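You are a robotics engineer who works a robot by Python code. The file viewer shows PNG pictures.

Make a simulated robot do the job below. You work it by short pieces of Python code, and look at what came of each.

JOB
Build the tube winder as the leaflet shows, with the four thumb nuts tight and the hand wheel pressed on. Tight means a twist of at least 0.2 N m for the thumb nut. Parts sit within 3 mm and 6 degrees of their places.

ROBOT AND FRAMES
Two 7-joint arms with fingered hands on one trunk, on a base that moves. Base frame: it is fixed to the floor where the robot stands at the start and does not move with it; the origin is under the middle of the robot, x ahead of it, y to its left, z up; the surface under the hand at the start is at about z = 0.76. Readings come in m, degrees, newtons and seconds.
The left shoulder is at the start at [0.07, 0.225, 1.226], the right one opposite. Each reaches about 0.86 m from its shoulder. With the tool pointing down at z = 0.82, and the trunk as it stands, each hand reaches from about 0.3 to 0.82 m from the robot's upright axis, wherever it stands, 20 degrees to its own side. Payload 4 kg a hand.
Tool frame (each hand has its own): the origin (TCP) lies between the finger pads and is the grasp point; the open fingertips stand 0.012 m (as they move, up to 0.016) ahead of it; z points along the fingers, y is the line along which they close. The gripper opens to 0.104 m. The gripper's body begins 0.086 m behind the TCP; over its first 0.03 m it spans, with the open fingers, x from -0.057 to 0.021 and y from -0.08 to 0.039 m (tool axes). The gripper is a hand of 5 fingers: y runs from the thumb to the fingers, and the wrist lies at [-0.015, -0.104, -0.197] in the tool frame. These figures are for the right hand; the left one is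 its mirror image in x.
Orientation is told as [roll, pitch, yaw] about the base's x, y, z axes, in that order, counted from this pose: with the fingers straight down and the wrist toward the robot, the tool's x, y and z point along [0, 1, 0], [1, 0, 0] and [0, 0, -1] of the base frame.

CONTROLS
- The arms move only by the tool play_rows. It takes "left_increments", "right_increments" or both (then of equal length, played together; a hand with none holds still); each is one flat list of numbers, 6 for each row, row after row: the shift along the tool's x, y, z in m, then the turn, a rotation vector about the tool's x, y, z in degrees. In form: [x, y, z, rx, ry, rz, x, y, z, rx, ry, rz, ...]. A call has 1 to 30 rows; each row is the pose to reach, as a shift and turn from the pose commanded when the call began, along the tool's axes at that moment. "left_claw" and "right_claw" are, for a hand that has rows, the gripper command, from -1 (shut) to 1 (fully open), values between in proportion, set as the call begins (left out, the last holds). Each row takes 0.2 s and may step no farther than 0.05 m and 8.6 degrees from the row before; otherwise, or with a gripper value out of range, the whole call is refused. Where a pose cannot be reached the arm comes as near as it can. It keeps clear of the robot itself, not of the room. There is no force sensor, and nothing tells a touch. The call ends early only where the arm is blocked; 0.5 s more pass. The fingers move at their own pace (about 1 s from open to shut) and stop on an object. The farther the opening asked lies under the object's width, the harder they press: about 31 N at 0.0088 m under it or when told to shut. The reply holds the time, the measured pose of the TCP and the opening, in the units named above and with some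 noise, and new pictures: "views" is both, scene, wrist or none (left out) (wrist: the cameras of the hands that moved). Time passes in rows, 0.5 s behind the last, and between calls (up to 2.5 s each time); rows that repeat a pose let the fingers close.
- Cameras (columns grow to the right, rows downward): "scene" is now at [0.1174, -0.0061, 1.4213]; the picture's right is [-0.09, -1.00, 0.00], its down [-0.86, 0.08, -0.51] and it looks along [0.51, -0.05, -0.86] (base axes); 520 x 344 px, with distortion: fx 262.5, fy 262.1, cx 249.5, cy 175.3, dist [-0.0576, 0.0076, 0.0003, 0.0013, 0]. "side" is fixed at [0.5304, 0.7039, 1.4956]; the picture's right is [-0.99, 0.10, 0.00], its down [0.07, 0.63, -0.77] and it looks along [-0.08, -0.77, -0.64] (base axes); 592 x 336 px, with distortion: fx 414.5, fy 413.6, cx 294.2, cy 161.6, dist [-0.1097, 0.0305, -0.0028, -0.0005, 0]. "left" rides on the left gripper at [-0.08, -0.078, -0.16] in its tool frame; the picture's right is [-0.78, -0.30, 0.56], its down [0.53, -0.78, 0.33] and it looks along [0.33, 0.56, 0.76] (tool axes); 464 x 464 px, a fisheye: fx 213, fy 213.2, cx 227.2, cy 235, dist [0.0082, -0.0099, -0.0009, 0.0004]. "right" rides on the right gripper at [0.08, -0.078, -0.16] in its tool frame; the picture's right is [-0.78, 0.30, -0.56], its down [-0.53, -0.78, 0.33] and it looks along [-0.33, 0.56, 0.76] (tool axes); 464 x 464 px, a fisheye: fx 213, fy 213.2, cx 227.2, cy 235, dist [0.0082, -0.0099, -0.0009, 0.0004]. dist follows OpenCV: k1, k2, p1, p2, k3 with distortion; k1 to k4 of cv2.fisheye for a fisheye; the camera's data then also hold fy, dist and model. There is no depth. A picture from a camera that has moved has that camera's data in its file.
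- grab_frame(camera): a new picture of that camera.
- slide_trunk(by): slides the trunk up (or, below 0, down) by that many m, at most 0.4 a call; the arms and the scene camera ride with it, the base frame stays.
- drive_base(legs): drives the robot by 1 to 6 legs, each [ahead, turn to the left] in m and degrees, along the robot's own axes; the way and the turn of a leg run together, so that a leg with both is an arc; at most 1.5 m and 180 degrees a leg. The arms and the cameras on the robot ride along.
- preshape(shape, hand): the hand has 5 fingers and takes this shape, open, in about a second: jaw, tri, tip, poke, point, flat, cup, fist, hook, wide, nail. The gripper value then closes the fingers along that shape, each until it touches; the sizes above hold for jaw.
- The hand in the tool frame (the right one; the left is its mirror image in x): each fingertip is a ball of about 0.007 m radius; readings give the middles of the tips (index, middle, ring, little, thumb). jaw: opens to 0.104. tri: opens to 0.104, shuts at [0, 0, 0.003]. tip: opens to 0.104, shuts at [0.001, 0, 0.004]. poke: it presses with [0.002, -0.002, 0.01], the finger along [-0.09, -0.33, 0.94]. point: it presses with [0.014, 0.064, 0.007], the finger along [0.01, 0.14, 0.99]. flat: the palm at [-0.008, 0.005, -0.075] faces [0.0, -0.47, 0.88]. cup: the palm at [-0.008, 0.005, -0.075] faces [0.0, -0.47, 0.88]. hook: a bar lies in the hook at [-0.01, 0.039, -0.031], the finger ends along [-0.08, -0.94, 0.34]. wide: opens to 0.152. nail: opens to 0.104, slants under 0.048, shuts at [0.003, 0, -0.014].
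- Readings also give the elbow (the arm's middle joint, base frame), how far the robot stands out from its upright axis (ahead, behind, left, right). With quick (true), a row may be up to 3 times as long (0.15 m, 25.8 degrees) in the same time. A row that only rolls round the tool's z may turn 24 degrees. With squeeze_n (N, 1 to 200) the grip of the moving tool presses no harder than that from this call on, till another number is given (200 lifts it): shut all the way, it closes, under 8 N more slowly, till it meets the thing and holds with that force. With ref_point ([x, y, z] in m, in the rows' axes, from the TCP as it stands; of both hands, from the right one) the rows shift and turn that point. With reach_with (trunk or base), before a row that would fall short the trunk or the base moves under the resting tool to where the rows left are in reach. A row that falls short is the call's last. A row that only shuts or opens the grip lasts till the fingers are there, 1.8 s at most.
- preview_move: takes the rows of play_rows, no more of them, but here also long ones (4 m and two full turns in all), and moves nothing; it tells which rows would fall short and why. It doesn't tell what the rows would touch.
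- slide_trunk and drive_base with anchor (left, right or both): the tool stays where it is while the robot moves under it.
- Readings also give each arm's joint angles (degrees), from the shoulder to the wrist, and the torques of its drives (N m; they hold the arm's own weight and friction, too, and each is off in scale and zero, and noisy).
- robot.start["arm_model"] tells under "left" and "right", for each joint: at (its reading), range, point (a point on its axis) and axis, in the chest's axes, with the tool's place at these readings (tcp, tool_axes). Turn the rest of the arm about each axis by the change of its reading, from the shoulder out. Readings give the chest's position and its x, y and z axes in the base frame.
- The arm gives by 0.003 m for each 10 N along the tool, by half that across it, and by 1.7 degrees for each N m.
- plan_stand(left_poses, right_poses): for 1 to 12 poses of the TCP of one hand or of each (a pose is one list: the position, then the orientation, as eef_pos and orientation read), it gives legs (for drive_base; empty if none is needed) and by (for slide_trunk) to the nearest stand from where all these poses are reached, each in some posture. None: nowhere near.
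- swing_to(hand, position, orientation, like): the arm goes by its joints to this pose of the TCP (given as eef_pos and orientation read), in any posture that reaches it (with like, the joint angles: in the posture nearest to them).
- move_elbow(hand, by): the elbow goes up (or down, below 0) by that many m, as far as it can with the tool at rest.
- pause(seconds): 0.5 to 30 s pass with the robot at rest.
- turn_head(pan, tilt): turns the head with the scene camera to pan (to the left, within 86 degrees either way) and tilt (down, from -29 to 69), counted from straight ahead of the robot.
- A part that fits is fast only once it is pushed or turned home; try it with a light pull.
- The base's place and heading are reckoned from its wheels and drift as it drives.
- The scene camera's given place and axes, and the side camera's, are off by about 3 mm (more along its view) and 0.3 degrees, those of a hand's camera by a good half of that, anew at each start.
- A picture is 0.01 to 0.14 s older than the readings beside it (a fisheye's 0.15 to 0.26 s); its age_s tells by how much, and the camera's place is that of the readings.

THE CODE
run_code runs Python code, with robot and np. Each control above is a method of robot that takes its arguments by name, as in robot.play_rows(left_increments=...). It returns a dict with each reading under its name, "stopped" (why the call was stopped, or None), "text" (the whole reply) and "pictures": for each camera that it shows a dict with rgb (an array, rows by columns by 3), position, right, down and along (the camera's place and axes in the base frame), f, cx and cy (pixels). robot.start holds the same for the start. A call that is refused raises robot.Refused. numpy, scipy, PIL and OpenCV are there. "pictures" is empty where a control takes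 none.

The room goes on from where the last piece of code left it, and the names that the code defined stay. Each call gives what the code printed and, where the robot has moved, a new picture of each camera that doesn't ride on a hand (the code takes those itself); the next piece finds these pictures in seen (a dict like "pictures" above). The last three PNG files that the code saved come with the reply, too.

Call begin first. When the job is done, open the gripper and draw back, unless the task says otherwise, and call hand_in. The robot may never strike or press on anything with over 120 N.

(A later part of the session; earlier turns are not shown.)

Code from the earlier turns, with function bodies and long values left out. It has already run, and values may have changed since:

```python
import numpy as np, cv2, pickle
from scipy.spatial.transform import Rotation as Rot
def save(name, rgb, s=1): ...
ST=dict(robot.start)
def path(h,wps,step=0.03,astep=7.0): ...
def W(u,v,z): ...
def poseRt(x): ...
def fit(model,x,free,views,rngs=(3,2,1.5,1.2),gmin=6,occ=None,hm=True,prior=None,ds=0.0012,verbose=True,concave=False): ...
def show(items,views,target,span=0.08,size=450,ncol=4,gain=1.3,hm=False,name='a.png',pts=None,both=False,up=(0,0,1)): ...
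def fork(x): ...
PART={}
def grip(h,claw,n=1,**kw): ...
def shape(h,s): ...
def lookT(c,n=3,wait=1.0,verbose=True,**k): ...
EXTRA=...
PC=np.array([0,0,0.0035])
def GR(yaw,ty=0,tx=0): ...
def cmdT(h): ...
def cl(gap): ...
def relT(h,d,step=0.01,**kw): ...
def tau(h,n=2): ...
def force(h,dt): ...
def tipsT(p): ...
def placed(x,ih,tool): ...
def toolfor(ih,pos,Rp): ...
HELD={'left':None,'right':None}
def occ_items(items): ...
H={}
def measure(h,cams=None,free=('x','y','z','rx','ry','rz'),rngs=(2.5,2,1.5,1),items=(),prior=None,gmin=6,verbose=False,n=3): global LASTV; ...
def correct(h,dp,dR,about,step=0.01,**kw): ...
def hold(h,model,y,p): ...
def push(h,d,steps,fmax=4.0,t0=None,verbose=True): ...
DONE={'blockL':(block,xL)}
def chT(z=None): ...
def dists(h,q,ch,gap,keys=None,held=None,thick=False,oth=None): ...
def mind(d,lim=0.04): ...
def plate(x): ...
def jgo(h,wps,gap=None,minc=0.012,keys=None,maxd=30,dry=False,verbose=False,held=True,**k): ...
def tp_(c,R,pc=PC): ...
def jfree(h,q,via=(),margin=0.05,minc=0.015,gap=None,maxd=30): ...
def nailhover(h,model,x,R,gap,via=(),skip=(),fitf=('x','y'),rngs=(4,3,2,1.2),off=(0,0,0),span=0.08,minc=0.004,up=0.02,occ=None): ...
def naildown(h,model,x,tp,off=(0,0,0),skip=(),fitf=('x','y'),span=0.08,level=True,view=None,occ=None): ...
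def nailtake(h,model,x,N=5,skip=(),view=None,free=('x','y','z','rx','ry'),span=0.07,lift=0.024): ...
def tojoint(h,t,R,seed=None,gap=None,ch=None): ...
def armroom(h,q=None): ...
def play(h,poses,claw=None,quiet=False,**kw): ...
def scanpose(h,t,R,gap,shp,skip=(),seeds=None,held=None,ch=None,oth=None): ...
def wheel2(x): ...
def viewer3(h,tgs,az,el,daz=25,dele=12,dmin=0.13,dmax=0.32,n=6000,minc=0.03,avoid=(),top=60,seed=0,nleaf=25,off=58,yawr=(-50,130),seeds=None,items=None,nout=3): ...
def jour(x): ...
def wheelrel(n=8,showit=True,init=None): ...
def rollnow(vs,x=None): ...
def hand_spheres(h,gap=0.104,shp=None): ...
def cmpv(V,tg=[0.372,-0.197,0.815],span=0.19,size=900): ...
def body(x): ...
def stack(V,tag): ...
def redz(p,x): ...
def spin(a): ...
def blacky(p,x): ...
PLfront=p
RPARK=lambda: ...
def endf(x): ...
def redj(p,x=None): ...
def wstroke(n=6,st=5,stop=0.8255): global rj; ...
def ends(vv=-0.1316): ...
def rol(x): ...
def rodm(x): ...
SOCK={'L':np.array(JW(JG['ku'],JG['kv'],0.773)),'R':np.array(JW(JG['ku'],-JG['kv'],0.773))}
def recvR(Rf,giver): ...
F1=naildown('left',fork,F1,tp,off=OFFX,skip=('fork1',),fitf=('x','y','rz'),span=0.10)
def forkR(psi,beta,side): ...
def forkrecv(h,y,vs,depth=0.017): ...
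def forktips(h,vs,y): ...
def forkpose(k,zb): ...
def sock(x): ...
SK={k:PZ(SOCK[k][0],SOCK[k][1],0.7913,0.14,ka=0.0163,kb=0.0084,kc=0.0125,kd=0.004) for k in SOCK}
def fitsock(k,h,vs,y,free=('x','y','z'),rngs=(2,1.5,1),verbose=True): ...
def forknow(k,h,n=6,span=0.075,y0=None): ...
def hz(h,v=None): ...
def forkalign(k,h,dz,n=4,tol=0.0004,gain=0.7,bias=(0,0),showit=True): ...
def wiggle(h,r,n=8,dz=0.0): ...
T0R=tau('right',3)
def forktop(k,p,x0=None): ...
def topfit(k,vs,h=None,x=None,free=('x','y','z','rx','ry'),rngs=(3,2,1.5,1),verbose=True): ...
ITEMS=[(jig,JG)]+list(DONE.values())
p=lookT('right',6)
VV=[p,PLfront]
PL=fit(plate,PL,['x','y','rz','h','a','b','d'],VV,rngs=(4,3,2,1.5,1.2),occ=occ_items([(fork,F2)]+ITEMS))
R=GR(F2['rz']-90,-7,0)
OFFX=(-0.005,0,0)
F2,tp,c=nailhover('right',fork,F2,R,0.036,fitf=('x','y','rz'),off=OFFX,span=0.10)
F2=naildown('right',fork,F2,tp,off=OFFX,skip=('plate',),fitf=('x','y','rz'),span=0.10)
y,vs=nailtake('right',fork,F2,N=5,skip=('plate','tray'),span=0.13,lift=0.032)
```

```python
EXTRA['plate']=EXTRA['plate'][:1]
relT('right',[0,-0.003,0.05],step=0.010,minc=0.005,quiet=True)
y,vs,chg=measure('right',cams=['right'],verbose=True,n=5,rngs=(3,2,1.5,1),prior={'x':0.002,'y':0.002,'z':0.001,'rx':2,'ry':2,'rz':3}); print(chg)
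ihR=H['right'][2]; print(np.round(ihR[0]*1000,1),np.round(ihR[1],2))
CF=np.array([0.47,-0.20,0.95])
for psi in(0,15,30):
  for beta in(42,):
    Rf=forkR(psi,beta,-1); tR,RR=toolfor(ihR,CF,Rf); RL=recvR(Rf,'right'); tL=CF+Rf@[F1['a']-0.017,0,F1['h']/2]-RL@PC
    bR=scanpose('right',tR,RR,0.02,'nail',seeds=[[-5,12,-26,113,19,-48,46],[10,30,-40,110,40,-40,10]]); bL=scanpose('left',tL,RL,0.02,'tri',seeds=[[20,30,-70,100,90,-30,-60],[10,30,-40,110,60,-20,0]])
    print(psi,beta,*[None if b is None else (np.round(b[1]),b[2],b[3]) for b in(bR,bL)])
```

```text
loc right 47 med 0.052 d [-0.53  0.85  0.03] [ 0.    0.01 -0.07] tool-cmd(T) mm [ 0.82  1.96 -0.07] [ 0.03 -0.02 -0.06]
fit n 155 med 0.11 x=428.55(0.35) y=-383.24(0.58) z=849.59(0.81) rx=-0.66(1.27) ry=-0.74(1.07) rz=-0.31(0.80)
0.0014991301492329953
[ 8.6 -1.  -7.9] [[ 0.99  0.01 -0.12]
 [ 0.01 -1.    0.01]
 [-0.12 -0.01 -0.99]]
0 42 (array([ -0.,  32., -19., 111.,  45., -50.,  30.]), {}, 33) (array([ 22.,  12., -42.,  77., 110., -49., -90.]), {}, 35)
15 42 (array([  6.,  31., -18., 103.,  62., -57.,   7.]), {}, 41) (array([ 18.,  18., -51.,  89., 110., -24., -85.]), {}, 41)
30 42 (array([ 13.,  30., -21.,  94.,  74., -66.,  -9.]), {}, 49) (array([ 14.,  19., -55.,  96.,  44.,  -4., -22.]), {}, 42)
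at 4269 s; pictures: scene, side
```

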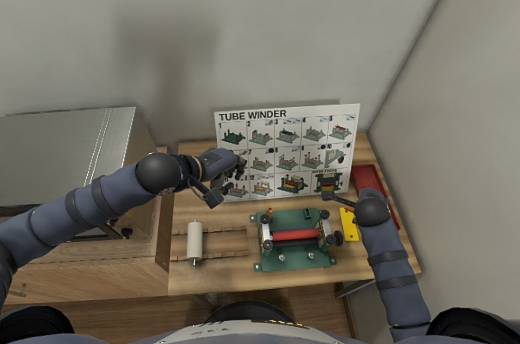

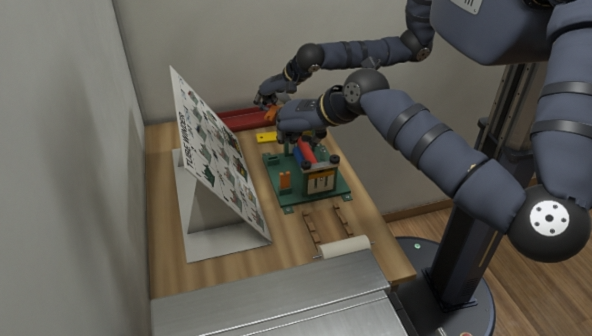

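```python
shape('left','tri'); grip('left',cl(0.026),1,quiet=True)
CF=np.array([0.47,-0.19,0.945]); Rf=forkR(3,42,-1); tR,RR=toolfor(ihR,CF,Rf)
jgo('right',[(np.array([0.45,-0.36,0.92]),GR(-15,8,0)),(tR,RR)],maxd=15)
RL=recvR(Rf,'right'); tL=CF+Rf@[F1['a']-0.017,0,F1['h']/2]-RL@PC
qL=tojoint('left',tL-0.05*RL[:,2],RL,seed=[22,12,-42,77,110,-49,-90]); jfree('left',qL)
y,vs,chg=measure('right',verbose=True,n=5,rngs=(4,3,2,1.2),prior={'x':0.003,'y':0.003,'z':0.003,'rx':4,'ry':4,'rz':4}); print(chg,ST['right_finger_gap'])
show([(fork,y)],vs,CF,0.11,550,2,gain=1.5,both=True)
```

```text
path clearance mm {}
  end q [ -2.  19.  -9. 109.  45. -60.  14.] elbow [ 0.069 -0.37   1.035] ik 0.0
right at [ 0.471 -0.192  0.934] [35.3 -0.6  3. ] q [-2.1, 19.2, -9.9, 108.8, 44.7, -59.2, 15.4] chest 1.3494 {}
left ik 0.0 [ 13.  12. -27.  89.  97. -57. -80.] {}
path clearance mm {'arm': (31, 23)}
left at [ 0.467 -0.141  0.994] [ -0. -48. -87.] q [13.1, 11.5, -26.7, 89.0, 96.4, -57.3, -80.1] chest 1.3482 {}
loc right 81 med 0.062 d [0.2  0.84 0.61] [ 0.14 -0.07  0.02] tool-cmd(T) mm [ 0.72  0.57 -0.42] [ 0.01  0.03 -0.11]
loc left 65 med 0.052 d [ 0.94  2.   -0.66] [-0.04  0.11 -0.04] tool-cmd(T) mm [ 1.28 -0.27 -0.33] [ 0.08  0.09 -0.1 ]
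fit n 312 med 0.21 x=471.12(0.17) y=-189.19(0.18) z=944.16(0.17) rx=-0.79(0.41) ry=1.29(0.81) rz=-1.15(0.63)
0.0006184384361735298 0.0183
at 4283 s; pictures: scene, side, a.png
```

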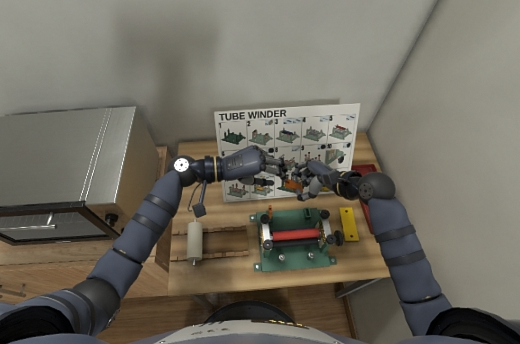

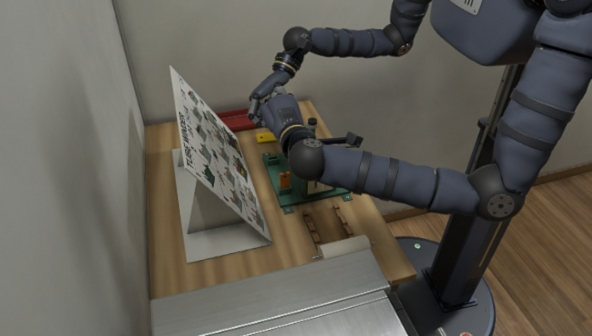

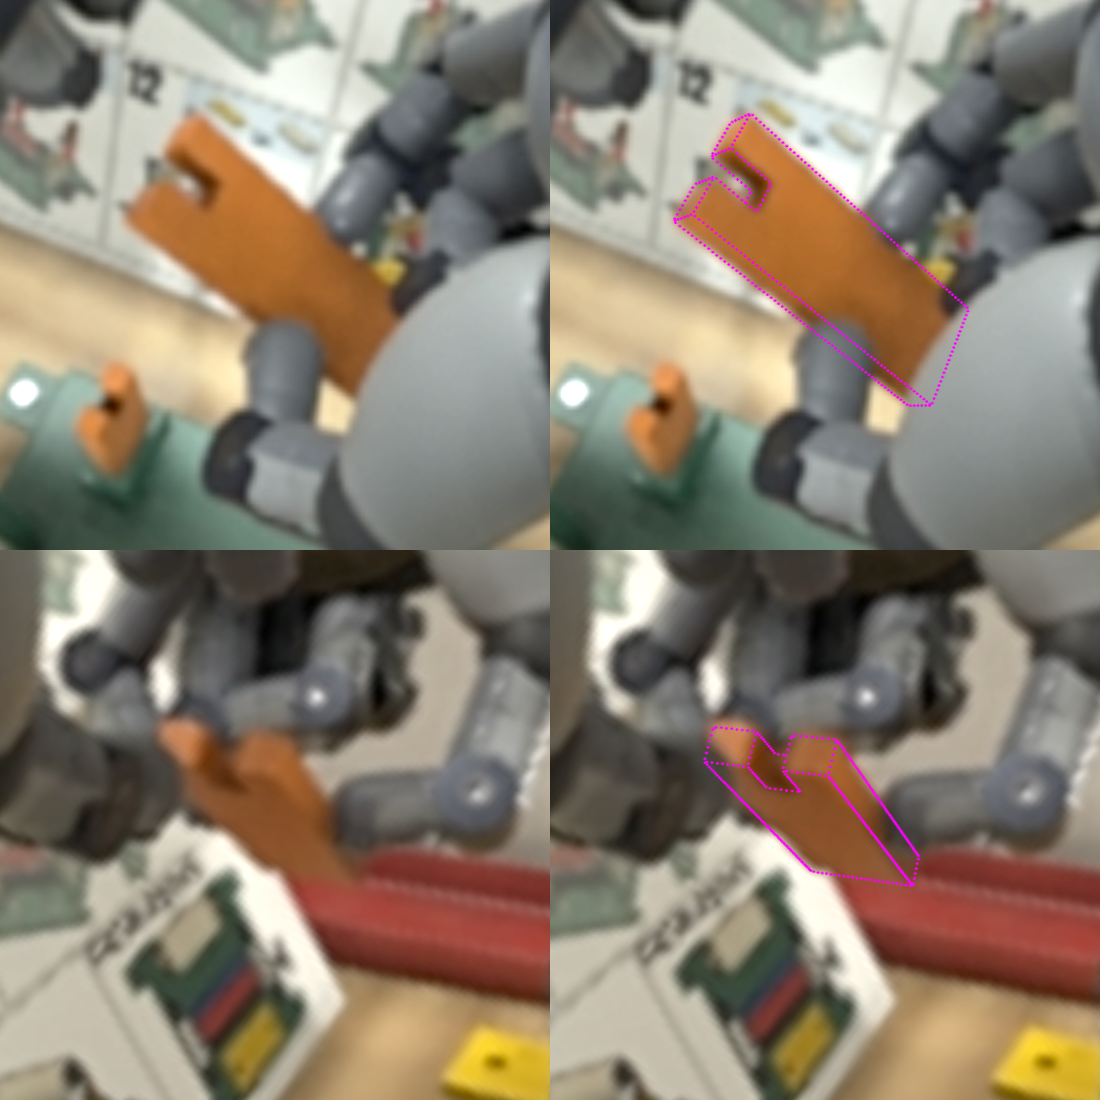

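```python
forkrecv('left',y,vs)
y,vs,chg=measure('right',verbose=True,n=5); print(chg); forktips('left',vs,y)
show([(fork,y)],vs,CF,0.11,550,2,gain=1.5,both=True,pts=list(tipsT(vs[1])[[0,1,4]]))
```

```text
path clearance mm {'arm': (14, 3)}
  end q [ 15.   6. -28.  78.  98. -58. -87.] elbow [0.211 0.196 1.035] ik 0.0
left at [ 0.47  -0.177  0.96 ] [ -1.9 -48.8 -86.7] q [15.1, 5.7, -28.0, 77.9, 97.7, -57.7, -87.5] chest 1.3483 {}
loc right 65 med 0.044 d [0.21 1.1  0.81] [ 0.14 -0.03  0.01] tool-cmd(T) mm [ 0.72  0.73 -0.28] [ 0.03  0.08 -0.13]
loc left 54 med 0.052 d [ 0.76  1.74 -0.16] [-0.03  0.1  -0.01] tool-cmd(T) mm [ 1.14  0.47 -0.07] [-0.02 -0.04  0.02]
fit n 279 med 0.35 x=471.21(0.19) y=-189.37(0.22) z=944.21(0.19) rx=-0.41(0.45) ry=-0.56(0.68) rz=1.32(0.68)
0.0003643498042439086
tips in fork frame [[16.3, 8.8, 19.8], [15.5, -9.2, 20.1], [16.8, -0.7, -21.9]] TCP [16.5 -0.1 -0.3] turn [ 0.3 -1.1  0.5]
at 4285 s; pictures: scene, side, a.png
```

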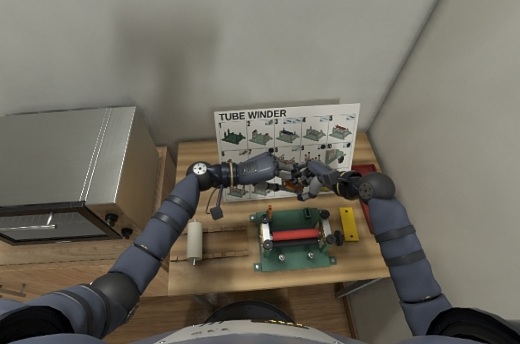

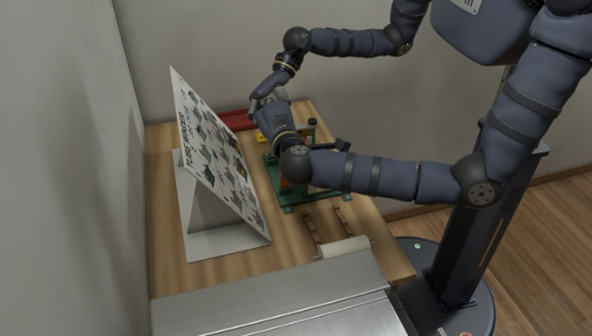

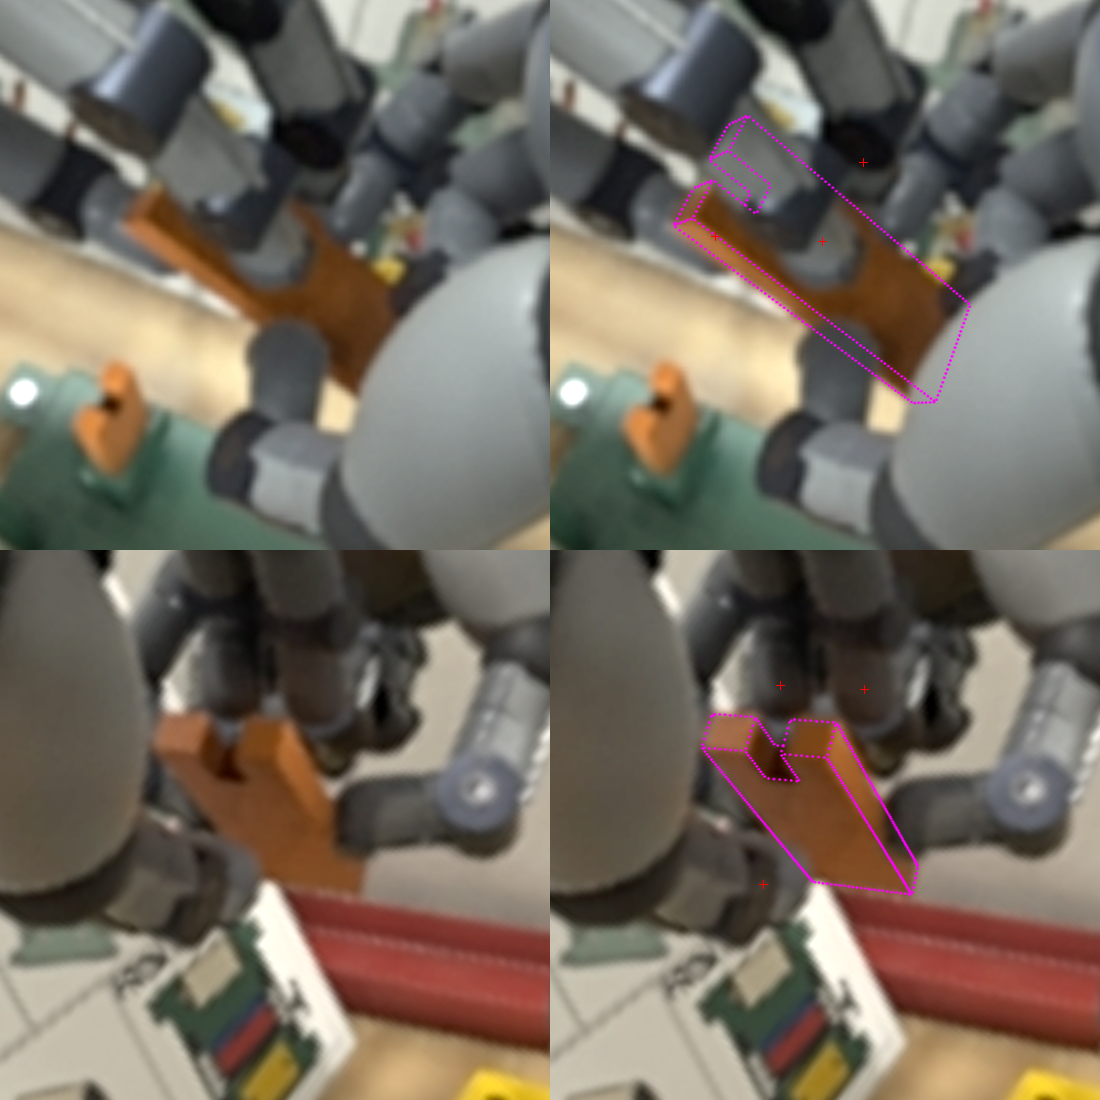

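```python
grip('left',cl(0.014),1,quiet=True); grip('left',-1,2,squeeze_n=4); grip('left',-1,2,squeeze_n=9)
y,vs,chg=measure('right',verbose=False,n=5); print(chg); forktips('left',vs,y)
P=(tipsT(vs[1])[[0,1,4]]-poseRt(y)[1])@poseRt(y)[0]-[0,0,y['h']/2]
assert np.abs(P[:,1]).max()<0.0125 and 0.006<P[:2,2].min() and P[:2,2].max()<0.013 and -0.013<P[2,2]<-0.006 and ST['left_finger_gap']<0.009
grip('right',cl(0.036),3)
hold('left',fork,y,vs[1]); HELD['right']=None; H['right']=None
t,R=cmdT('right'); Rf,tf=poseRt(y)
play('right',path('right',[(W(*(t+0.03*Rf[:,2]-0.015*Rf[:,0])),None)],step=0.007),quiet=True)
y,vs,chg=measure('left',verbose=True,n=6,rngs=(4,3,2,1.2),prior={'x':0.003,'y':0.003,'z':0.003,'rx':4,'ry':4,'rz':4}); print(chg); forktips('left',vs,y)
show([(fork,y)],vs,CF,0.11,550,2,gain=1.5,both=True,pts=list(tipsT(vs[0])[[0,1,4]]))
```

```text
left pos [ 0.4936 -0.0966  0.9591] ori [ -1.7 -48.7 -77.3] err mm [-1.1 -0.4 -0.7] deg [ 0.1 -0.1  0. ] gap 0.006 q [15.1, 5.7, -28.0, 78.1, 97.6, -57.7, -87.4] elb [0.1761, 0.225, 1.0357] t 4287.0
left pos [ 0.4936 -0.0965  0.9591] ori [ -1.7 -48.7 -77.3] err mm [-1.1 -0.3 -0.7] deg [ 0.1 -0.1  0. ] gap 0.0047 q [15.1, 5.7, -28.0, 78.1, 97.7, -57.7, -87.4] elb [0.1761, 0.225, 1.0357] t 4287.7
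0.0004275480876314195
tips in fork frame [[16.4, 8.5, 8.8], [14.8, -10.2, 9.2], [17.7, -0.4, -9.1]] TCP [16.5 -0.5  0.8] turn [ 2. -2. -0.]
right pos [ 0.4993 -0.111   0.9332] ori [35.3 -0.6 12.4] err mm [ 0.6  0.5 -0.4] deg [ 0.  -0.  -0.1] gap 0.0361 q [-2.1, 19.3, -9.8, 108.8, 44.8, -59.2, 15.4] elb [0.1297, -0.3614, 1.0353] t 4290.3
loc left 55 med 0.055 d [ 0.81  1.57 -0.06] [-0.02  0.13 -0.  ] tool-cmd(T) mm [ 1.15  0.41 -0.05] [-0.01 -0.01  0.02]
loc right 73 med 0.05 d [-0.52  0.49  0.79] [0.03 0.04 0.12] tool-cmd(T) mm [1.29 1.14 0.28] [ 0.02  0.03 -0.13]
fit n 273 med 0.21 x=470.87(0.10) y=-188.64(0.23) z=942.74(0.20) rx=1.97(0.35) ry=0.90(0.65) rz=-0.48(0.57)
0.001021360510540064
tips in fork frame [[17.0, 8.6, 9.1], [15.7, -10.1, 9.7], [17.8, -0.3, -8.8]] TCP [16.9 -0.4  1.2] turn [-0.1 -1.1  0.3]
at 4293 s; pictures: scene, side, a.png
```

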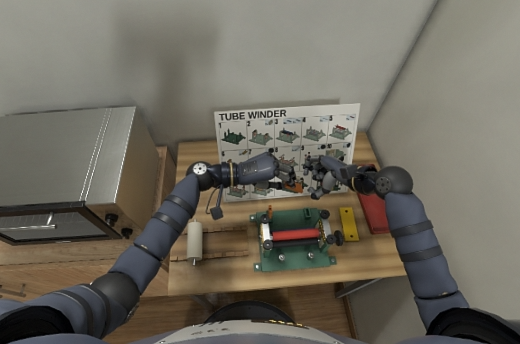

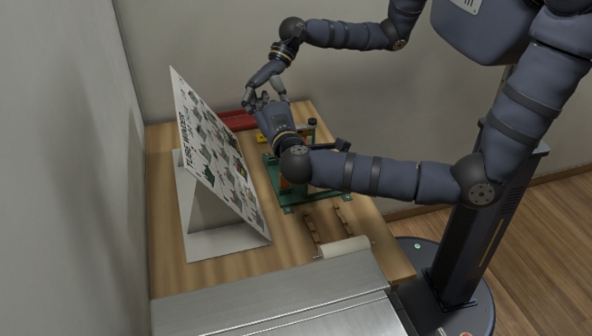

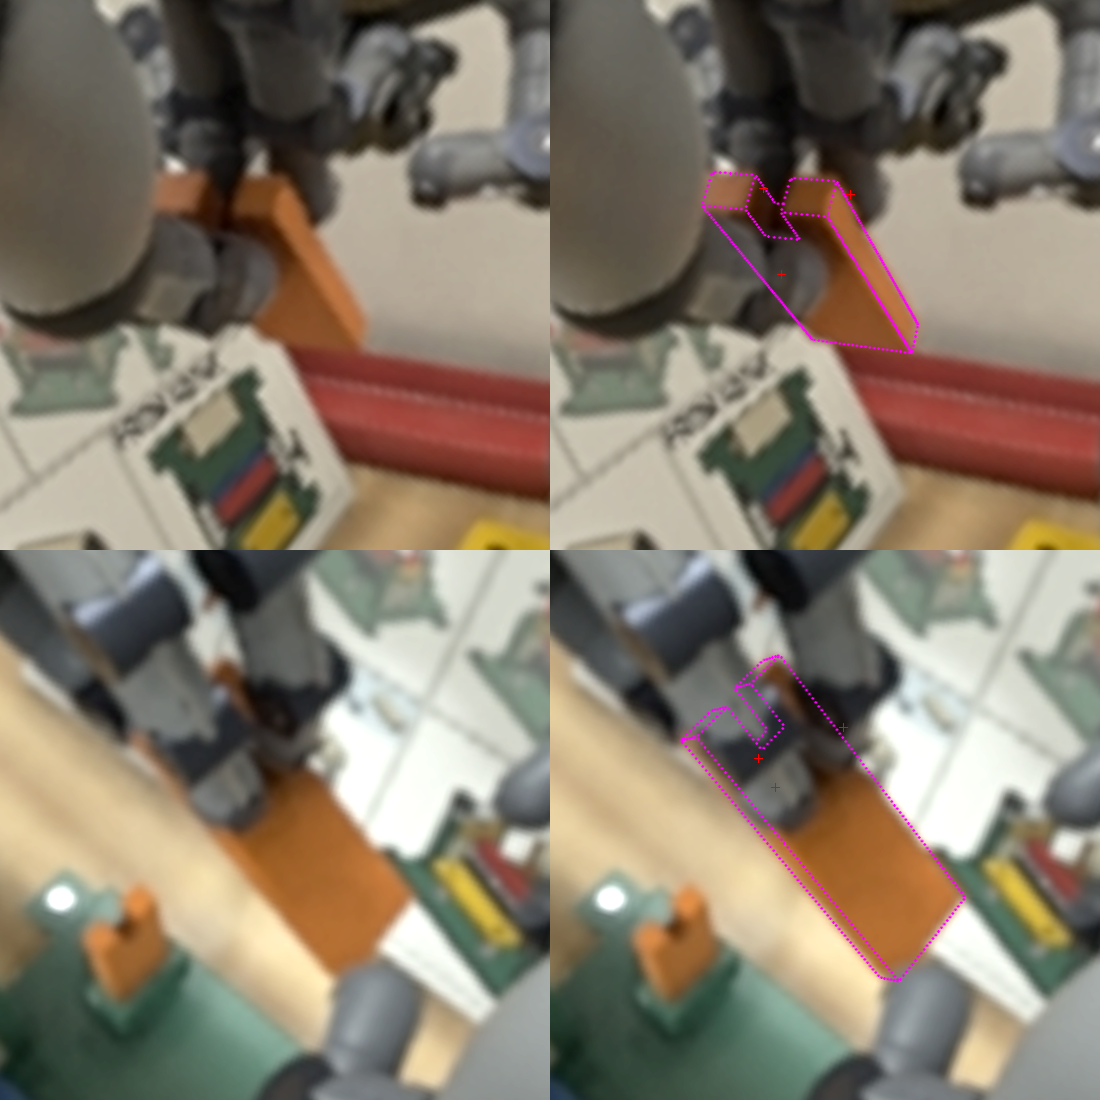

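```python
t,R=cmdT('right'); jgo('right',[(t+[-0.01,-0.08,0.01],R),tp_([0.45,-0.40,0.96],GR(0,15,-10))],minc=0.012)
pos,Rp=forkpose('R',0.805); t1,R1=toolfor(H['left'][2],pos,Rp)
jgo('left',[(t1+[0.01,0.0,0.08],R1),(t1+[0,0,0.03],R1),(t1,R1)],minc=0.008,maxd=18)
grip('right',cl(0.01),1,quiet=True)
t2,R2=toolfor(H['left'][2],*forkpose('R',0.773))
tg=[SOCK['R']+[-0.012,-0.006,0.02],SOCK['R']+[0.012,-0.006,0.02],SOCK['R']+[0,-0.006,0.04]]
qs=viewer3('right',tg,-112,26,daz=20,dele=12,dmin=0.10,dmax=0.2,n=20000,minc=0.025,avoid=[(t2,R2),(t1,R1)],top=80,items=ITEMS,nout=3,seeds=[[-4,2,-17,78,-29,18,2],[-10,14,30,113,58,-70,-47]])
```

```text
path clearance mm {'arm': (33, 0)}
  end q [-11.  23.  18. 114.  49. -64.  -9.] elbow [ 0.021 -0.402  1.05 ] ik 0.0
right at [ 0.449 -0.401  0.963] [ 15. -10.   0.] q [-11.2, 24.8, 17.2, 113.4, 49.6, -62.8, -7.6] chest 1.3483 {}
path clearance mm {'jig': (13, 13)}
  end q [ 45.  -5. -74.  58.  64. -49. -35.] elbow [0.337 0.115 1.12 ] ik 0.0
  dt 1.4 chest 1.3489 elbow mm 28 err [-1.4 -0.2  0.2] {'jig': 17}
left at [ 0.461 -0.258  0.858] [ -1.1  -0.1 -90.2] q [46.3, -4.5, -76.6, 57.2, 66.3, -47.1, -34.8] chest 1.3489 {'jig': 12}
50 candidates
viewer d 0.149 az -130 el 25 at [ 0.564 -0.313  0.877] [  5. -69.  35.] [ 23.  22. -27.  27. -13.  77.  40.] {'leaf': 28, 'gus': 28, 'tray': 22, 'wheel': 28, 'arm': 38}
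viewer d 0.154 az -132 el 21 at [ 0.56  -0.338  0.86 ] [ -9. -64.  41.] [ 16.  24. -23.  36. -14.  67.  34.] {'leaf': 27, 'gus': 30, 'tray': 27, 'wheel': 24}
viewer d 0.16 az -128 el 17 at [ 0.553 -0.335  0.89 ] [-42. -66.  75.] [ 18.  17.   3.  33. -42.  83.  32.] {'leaf': 40, 'tray': 31, 'wheel': 33, 'arm': 33}
at 4301 s; pictures: scene, side
```

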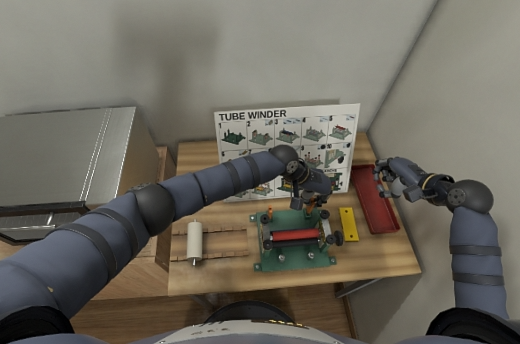

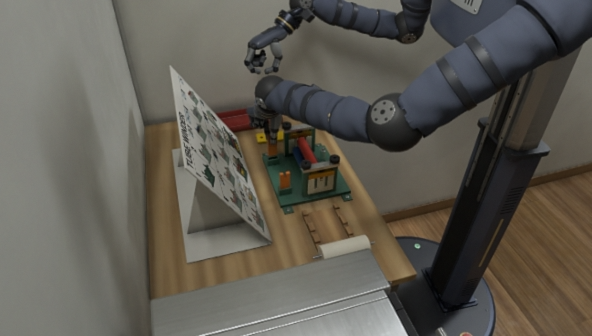

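```python
jfree('right',qs[2])
SK['R'].update(z=0.7918,ka=SK['L']['ka'],kb=SK['L']['kb'],kc=SK['L']['kc'],kd=SK['L']['kd'])
y,vs,chg=measure('left',verbose=True,n=8,items=ITEMS); print(chg)
SK['R']=fitsock('R','left',vs,y,rngs=(3,2,1.5,1))
y,vs,s=forkalign('R','left',0.003,n=5)
```

```text
path clearance mm {'rwall': (40, 28), 'leaf': (40, 29), 'tray': (31, 29), 'wheel': (33, 29), 'arm': (34, 29)}
right at [ 0.553 -0.335  0.89 ] [-41.6 -66.3  75.2] q [17.3, 18.5, -0.8, 33.6, -37.7, 81.6, 31.2] chest 1.3491 {}
loc left 36 med 0.075 d [0.79 1.24 0.21] [-0.01 -0.05  0.07] tool-cmd(T) mm [ 0.89  0.15 -0.21] [-0.21  0.01 -0.17]
loc right 53 med 0.081 d [-0.7   1.73  0.99] [0.01 0.09 0.  ] tool-cmd(T) mm [0.06 1.87 0.6 ] [ 0.05  0.28 -0.14]
fit n 310 med 0.32 x=461.91(0.10) y=-252.73(0.13) z=837.72(0.14) rx=0.02(0.36) ry=-1.84(0.28) rz=2.07(0.65)
0.001065806813731104
fit n 354 med 0.17 x=459.97(0.15) y=-256.37(0.12) z=792.56(0.09)
need mm [-1.92 -0.69 -9.34] deg [-0.5   0.58 -1.73] socket [ 460.  -256.4  792.6] in-hand 0.47 room 0.136
need mm [-0.81 -0.8   1.  ] deg [-0.49  0.6  -2.02] socket [ 460.  -256.3  792.7] in-hand 0.51 room 0.14
need mm [-0.03  0.15  0.36] deg [-0.54  0.78 -0.61] socket [ 459.9 -256.3  792.7] in-hand 0.25 room 0.142
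at 4314 s; pictures: scene, side, a.png
```

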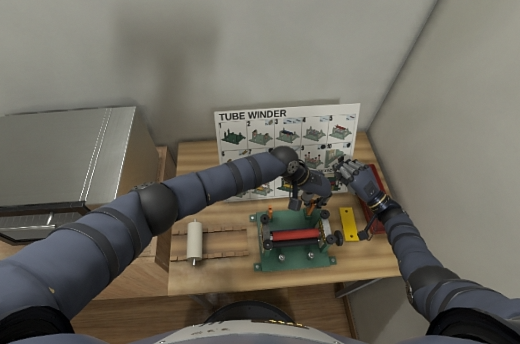

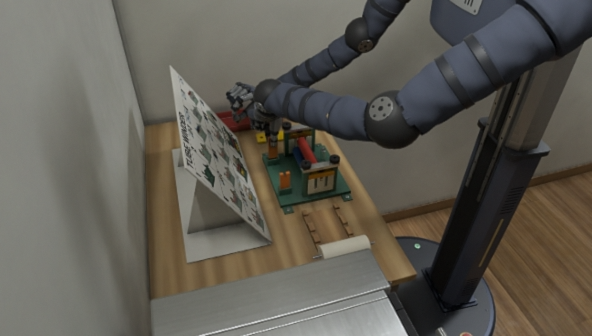

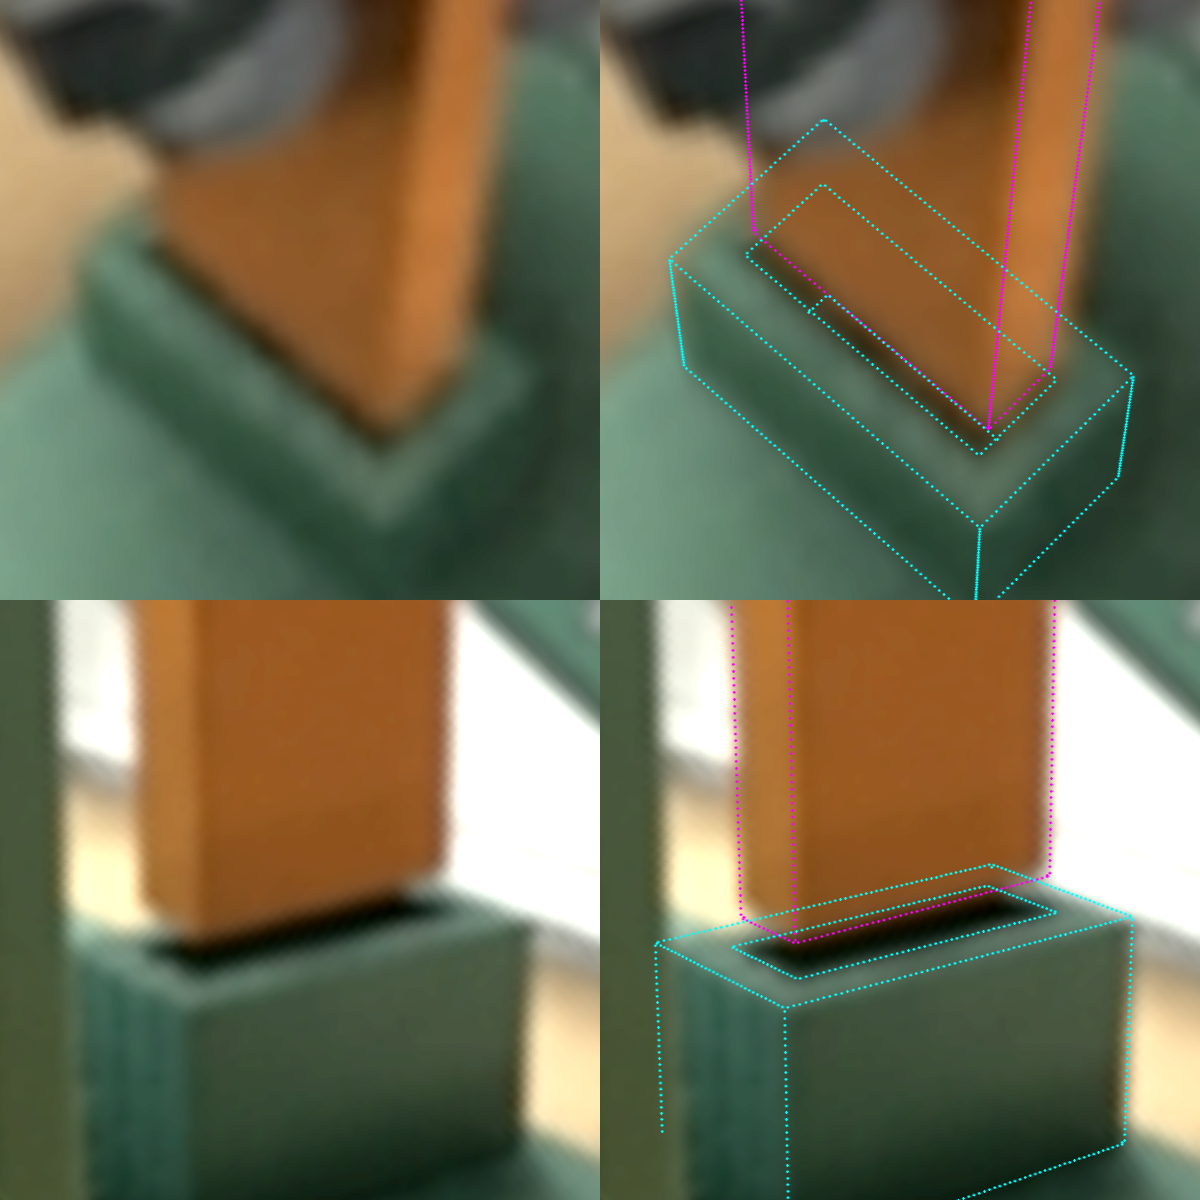

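```python
T0L=tau('left',3)
def hz(h,v=None,t0=None):
    v=v or lookT(h,4,0.5,False); print('cmd',np.round(cmdT(h)[0]*1000,1),'true',np.round(v['true'][0]*1000,1),'F',np.round(force(h,tau(h,2)-(T0L if h=='left' else T0R)),1),'gap',ST[h+'_finger_gap']); return v
ok,tot=push('left',[0,0,-1],[0.002,0.0012,0.001,0.001,0.001,0.0015,0.002,0.002],fmax=2.0,t0=T0L); print(ok,tot)
v=hz('left'); pr=lookT('right',8,0,False)
y=placed(H['left'][1],H['left'][2],v['true']); Rf,tf=poseRt(y); print('foot',np.round((tf+Rf@[-y['a'],0,y['h']/2]-poseRt(SK['R'])[1])*1000,1))
show([(sock,SK['R'])],[v,pr],SOCK['R']+[0,0,0.024],0.045,600,2,gain=2.0,both=True)
```

```text
2.0 mm F [ 0.1  0.2 -0. ] lag [ 0.3  0.5 -0.4] gap 0.0022
  3.2 mm F [0.3 0.9 0.9] lag [ 0.8 -0.3 -0.9] gap 0.002
  4.2 mm F [ 0.2  0.4 -0.8] lag [ 0.9 -0.2  0.4] gap 0.0026
  5.2 mm F [-0.3  0.8 -2.4] lag [ 1.  -0.5  1. ] gap 0.0027
False 0.0052
cmd [ 458.5 -258.7  844.3] true [ 459.8 -259.1  845.5] F [-0.4  0.6 -2.7] gap 0.0027
foot [ 0.6 -0.5 -0.8]
at 4321 s; pictures: scene, side, a.png
```

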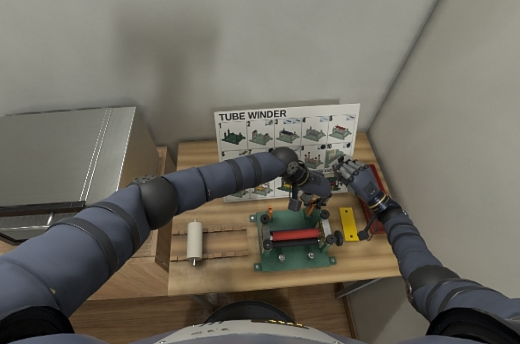

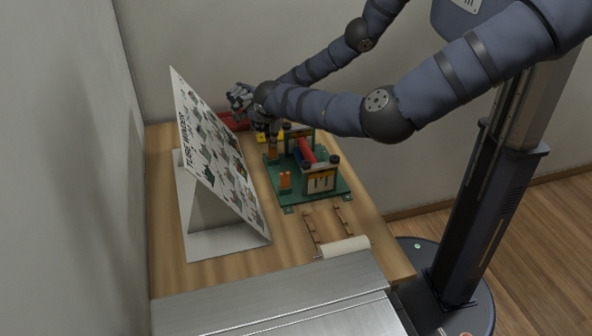

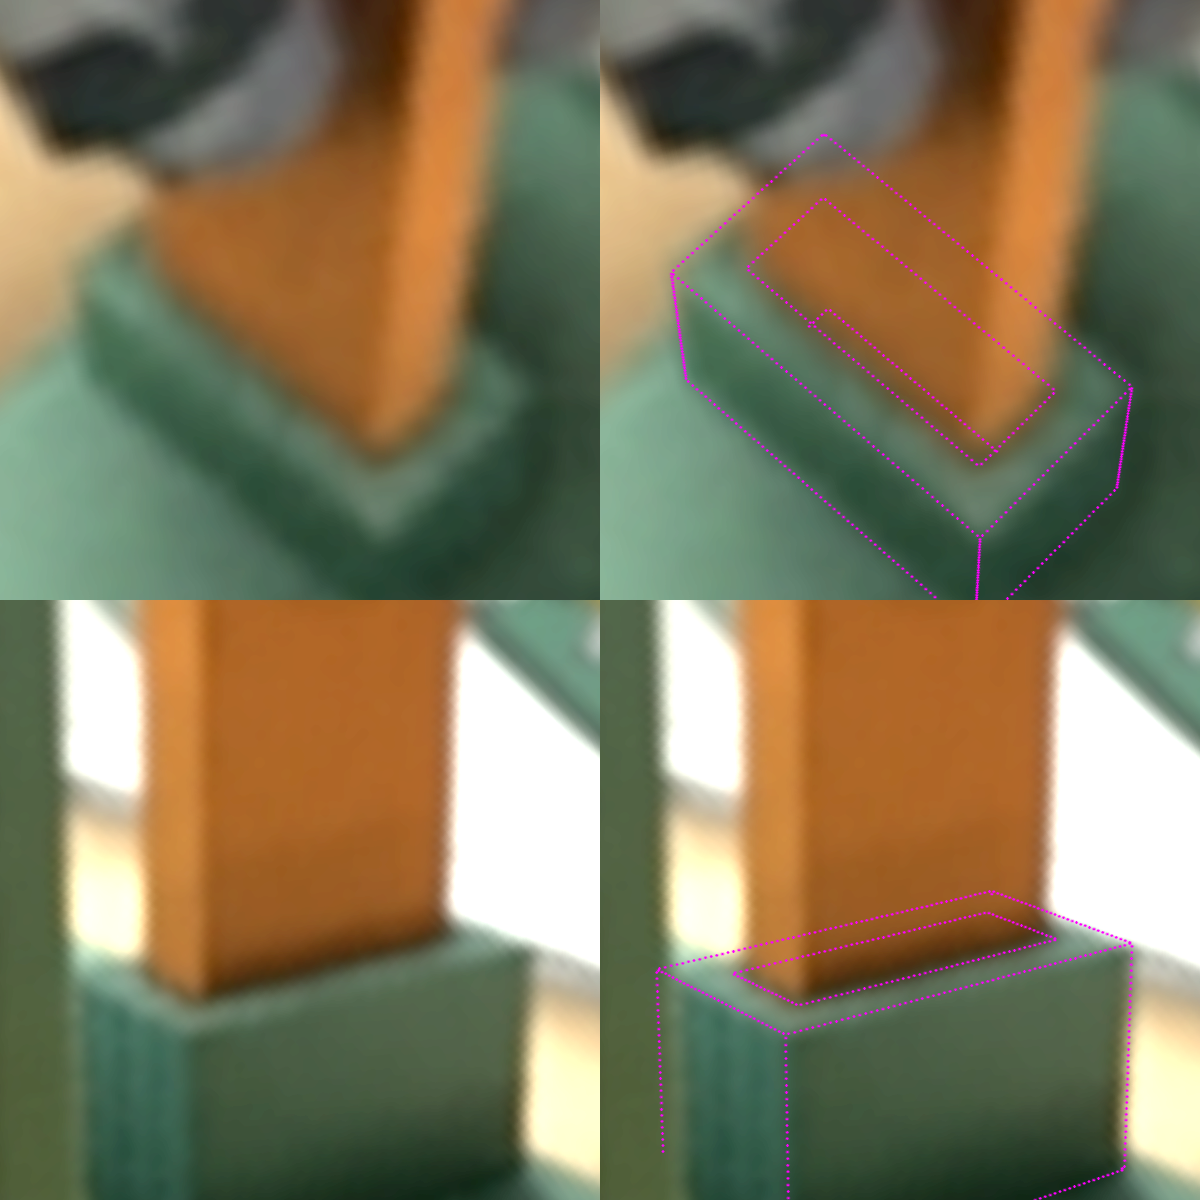

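```python
relT('left',[-0.0009,0.0006,0.0012],minc=-0.02,skip=('held','jig'),quiet=True)
v=hz('left')
wiggle('left',0.0008,8,dz=0.001)
v=hz('left'); pr=lookT('right',8,0,False)
y=placed(H['left'][1],H['left'][2],v['true']); Rf,tf=poseRt(y); print('foot',np.round((tf+Rf@[-y['a'],0,y['h']/2]-poseRt(SK['R'])[1])*1000,1))
ok,tot=push('left',[0,0,-1],[0.001,0.001,0.001,0.0015,0.002],fmax=2.5,t0=T0L); print(ok,tot)
v=hz('left'); pr=lookT('right',8,0,False)
y=placed(H['left'][1],H['left'][2],v['true']); Rf,tf=poseRt(y); print('foot',np.round((tf+Rf@[-y['a'],0,y['h']/2]-poseRt(SK['R'])[1])*1000,1))
show([(sock,SK['R'])],[v,pr],SOCK['R']+[0,0,0.024],0.045,600,2,gain=2.0,both=True)
```

```text
cmd [ 457.6 -258.1  845.5] true [ 459.  -257.8  845.8] F [-0.1  0.1 -1.9] gap 0.0027
cmd [ 457.6 -258.1  844.5] true [ 458.6 -258.5  845.6] F [-0.4  0.9 -2.6] gap 0.0028
foot [-0.6  0.  -0.7]
  1.0 mm F [-0.6  0.9 -2.2] lag [-0.2 -0.   1.7] gap 0.0027
  2.0 mm F [-0.9  0.8 -5. ] lag [-0.  -0.2  2.5] gap 0.0027
False 0.002
cmd [ 457.6 -258.1  842.5] true [ 458.8 -258.7  845.5] F [-0.8  1.  -4.3] gap 0.0027
foot [-0.4 -0.2 -0.8]
at 4329 s; pictures: scene, side, a.png
```

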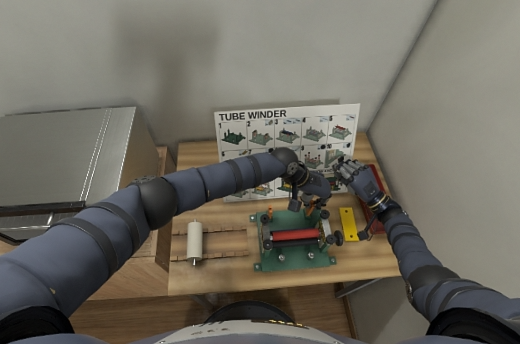

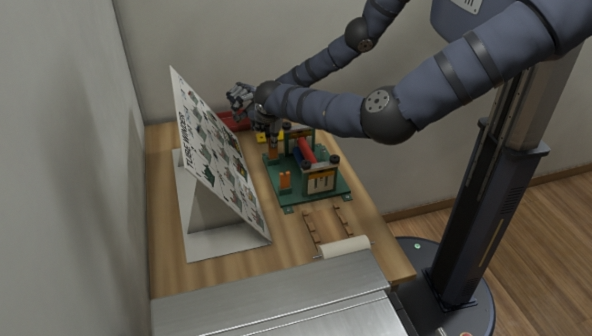

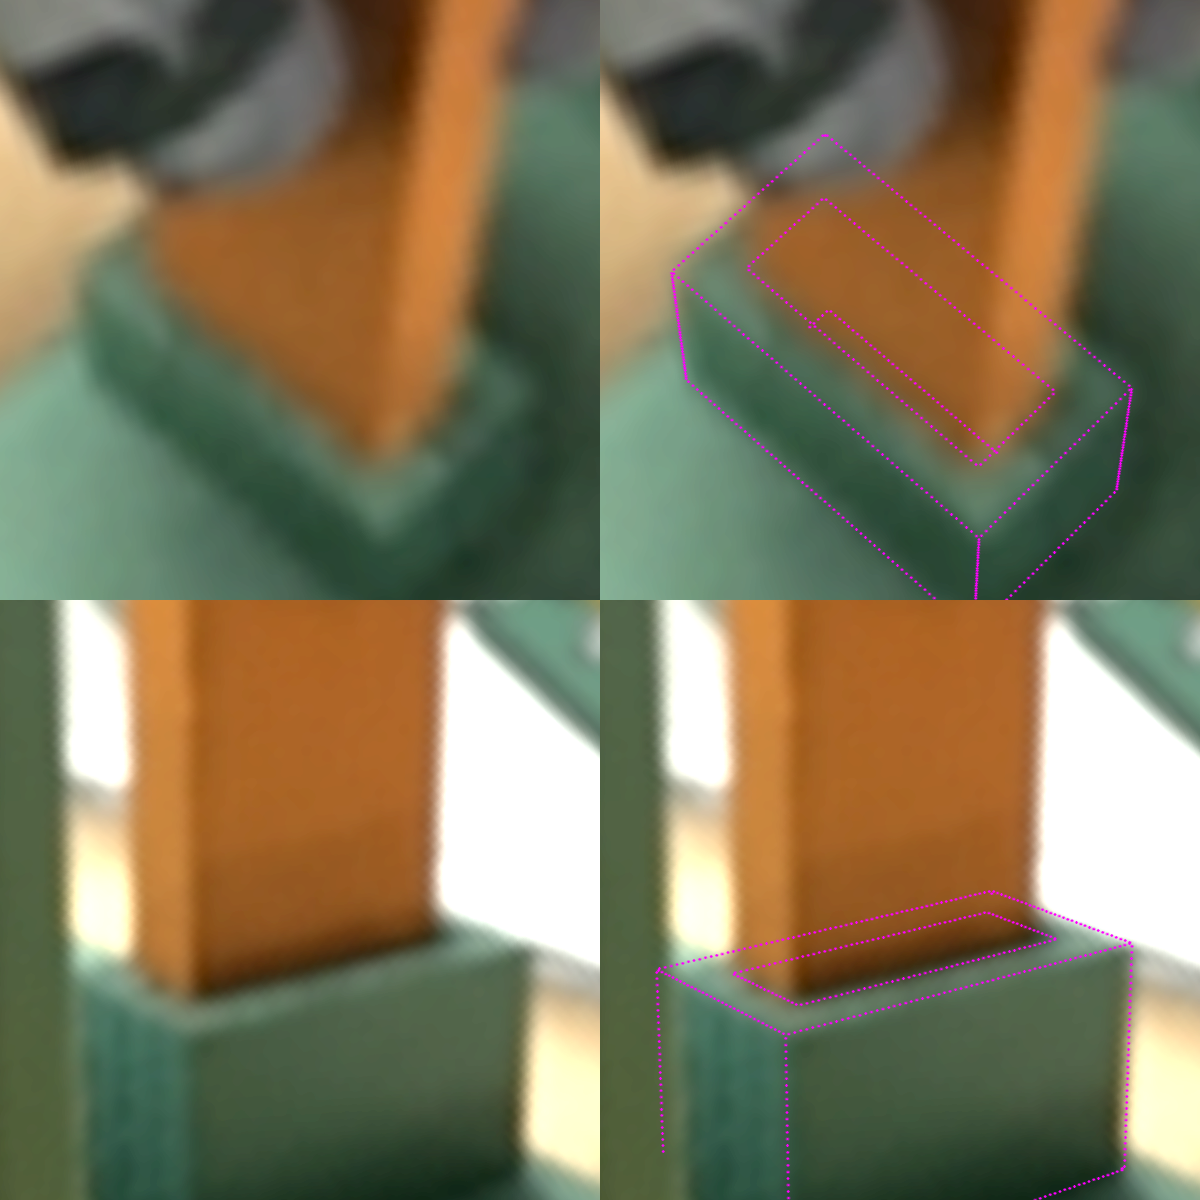

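```python
def forkfoot(k,h):
    v=lookT(h,4,0.5,False); y=placed(H[h][1],H[h][2],v['true']); Rf,tf=poseRt(y); return tf+Rf@[-y['a'],0,y['h']/2]-poseRt(SK[k])[1],v
def forkalign2(k,h,dz,bias,n=5,tol=0.0003):
    for i in range(n+1):
        y,vs,chg=measure(h,n=8,items=[(sock,SK[k])]+list(DONE.values()),rngs=(2.5,2,1.5,1)); s=fitsock(k,h,vs,y,verbose=False)
        _,Rp=forkpose(k,0); Rf,tf=poseRt(y); foot=tf+Rf@[-y['a'],0,y['h']/2]; dp=poseRt(s)[1]+[bias[0],bias[1],dz]-foot
        rv=np.degrees(Rot.from_matrix(Rp@Rf.T).as_rotvec()); print('  need',np.round(dp*1000,2),np.round(rv,2))
        if (np.abs(dp[:2]).max()<tol and abs(dp[2])<0.0012 and np.abs(rv).max()<1.0) or i==n: return y,vs
        correct(h,dp*0.7,Rot.from_rotvec(np.radians(rv)*0.7*(np.abs(rv)>0.5)).as_matrix(),foot,minc=-0.003,skip=('held','jig'))
shots=[]
for att,bias in enumerate([(-0.0002,-0.0002),(-0.0003,-0.0005),(0.0002,0.0)]):
    relT('left',[0,0,0.006 if att==0 else 0.005],minc=-0.02,skip=('held','jig'),quiet=True)
    y,vs=forkalign2('R','left',0.0022,bias)
    T0L=tau('left',3)
    ok,tot=push('left',[0,0,-1],[0.002,0.0012,0.001,0.001,0.001,0.0015,0.002],fmax=1.8,t0=T0L,verbose=False)
    f,v=forkfoot('R','left'); print('attempt',att,ok,tot,'foot',np.round(f*1000,1)); pr=lookT('right',8,0,False)
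    shots.append(show([(sock,SK['R'])],[v,pr],SOCK['R']+[0,0,0.024],0.045,450,2,gain=2.0,name=None))
    if ok: break
save('a.png',np.vstack(shots))
```

```text
need [ 0.34 -1.38 -0.26] [-1.1   0.87 -1.03]
  need [-0.24  0.03 -0.11] [-0.55  0.4  -0.11]
attempt 0 False 0.0042 foot [-0.5  0.5 -0.8]
  need [-0.98 -0.49 -0.88] [0.21 1.09 0.43]
  need [-0.65 -0.2  -0.4 ] [0.1  0.57 0.51]
  need [ 0.04 -0.74 -0.37] [-0.67  0.21 -0.64]
  need [ 2.26 -0.2   0.12] [ 0.34 -1.57  0.92]
  need [-0.14  0.27  0.12] [ 0.07 -0.01  0.24]
attempt 1 False 0.0042 foot [ 0.4 -1.  -0.8]
  need [ 0.16  0.84 -0.12] [0.09 0.25 0.34]
  need [ 0.2   0.9  -0.11] [0.14 0.23 0.45]
  need [ 0.33  0.42 -0.12] [0.54 0.   0.11]
  need [-0.08 -0.03 -0.55] [0.06 0.02 0.16]
attempt 2 False 0.0042 foot [ 0.7 -0.4 -0.4]
at 4361 s; pictures: scene, side, a.png
```

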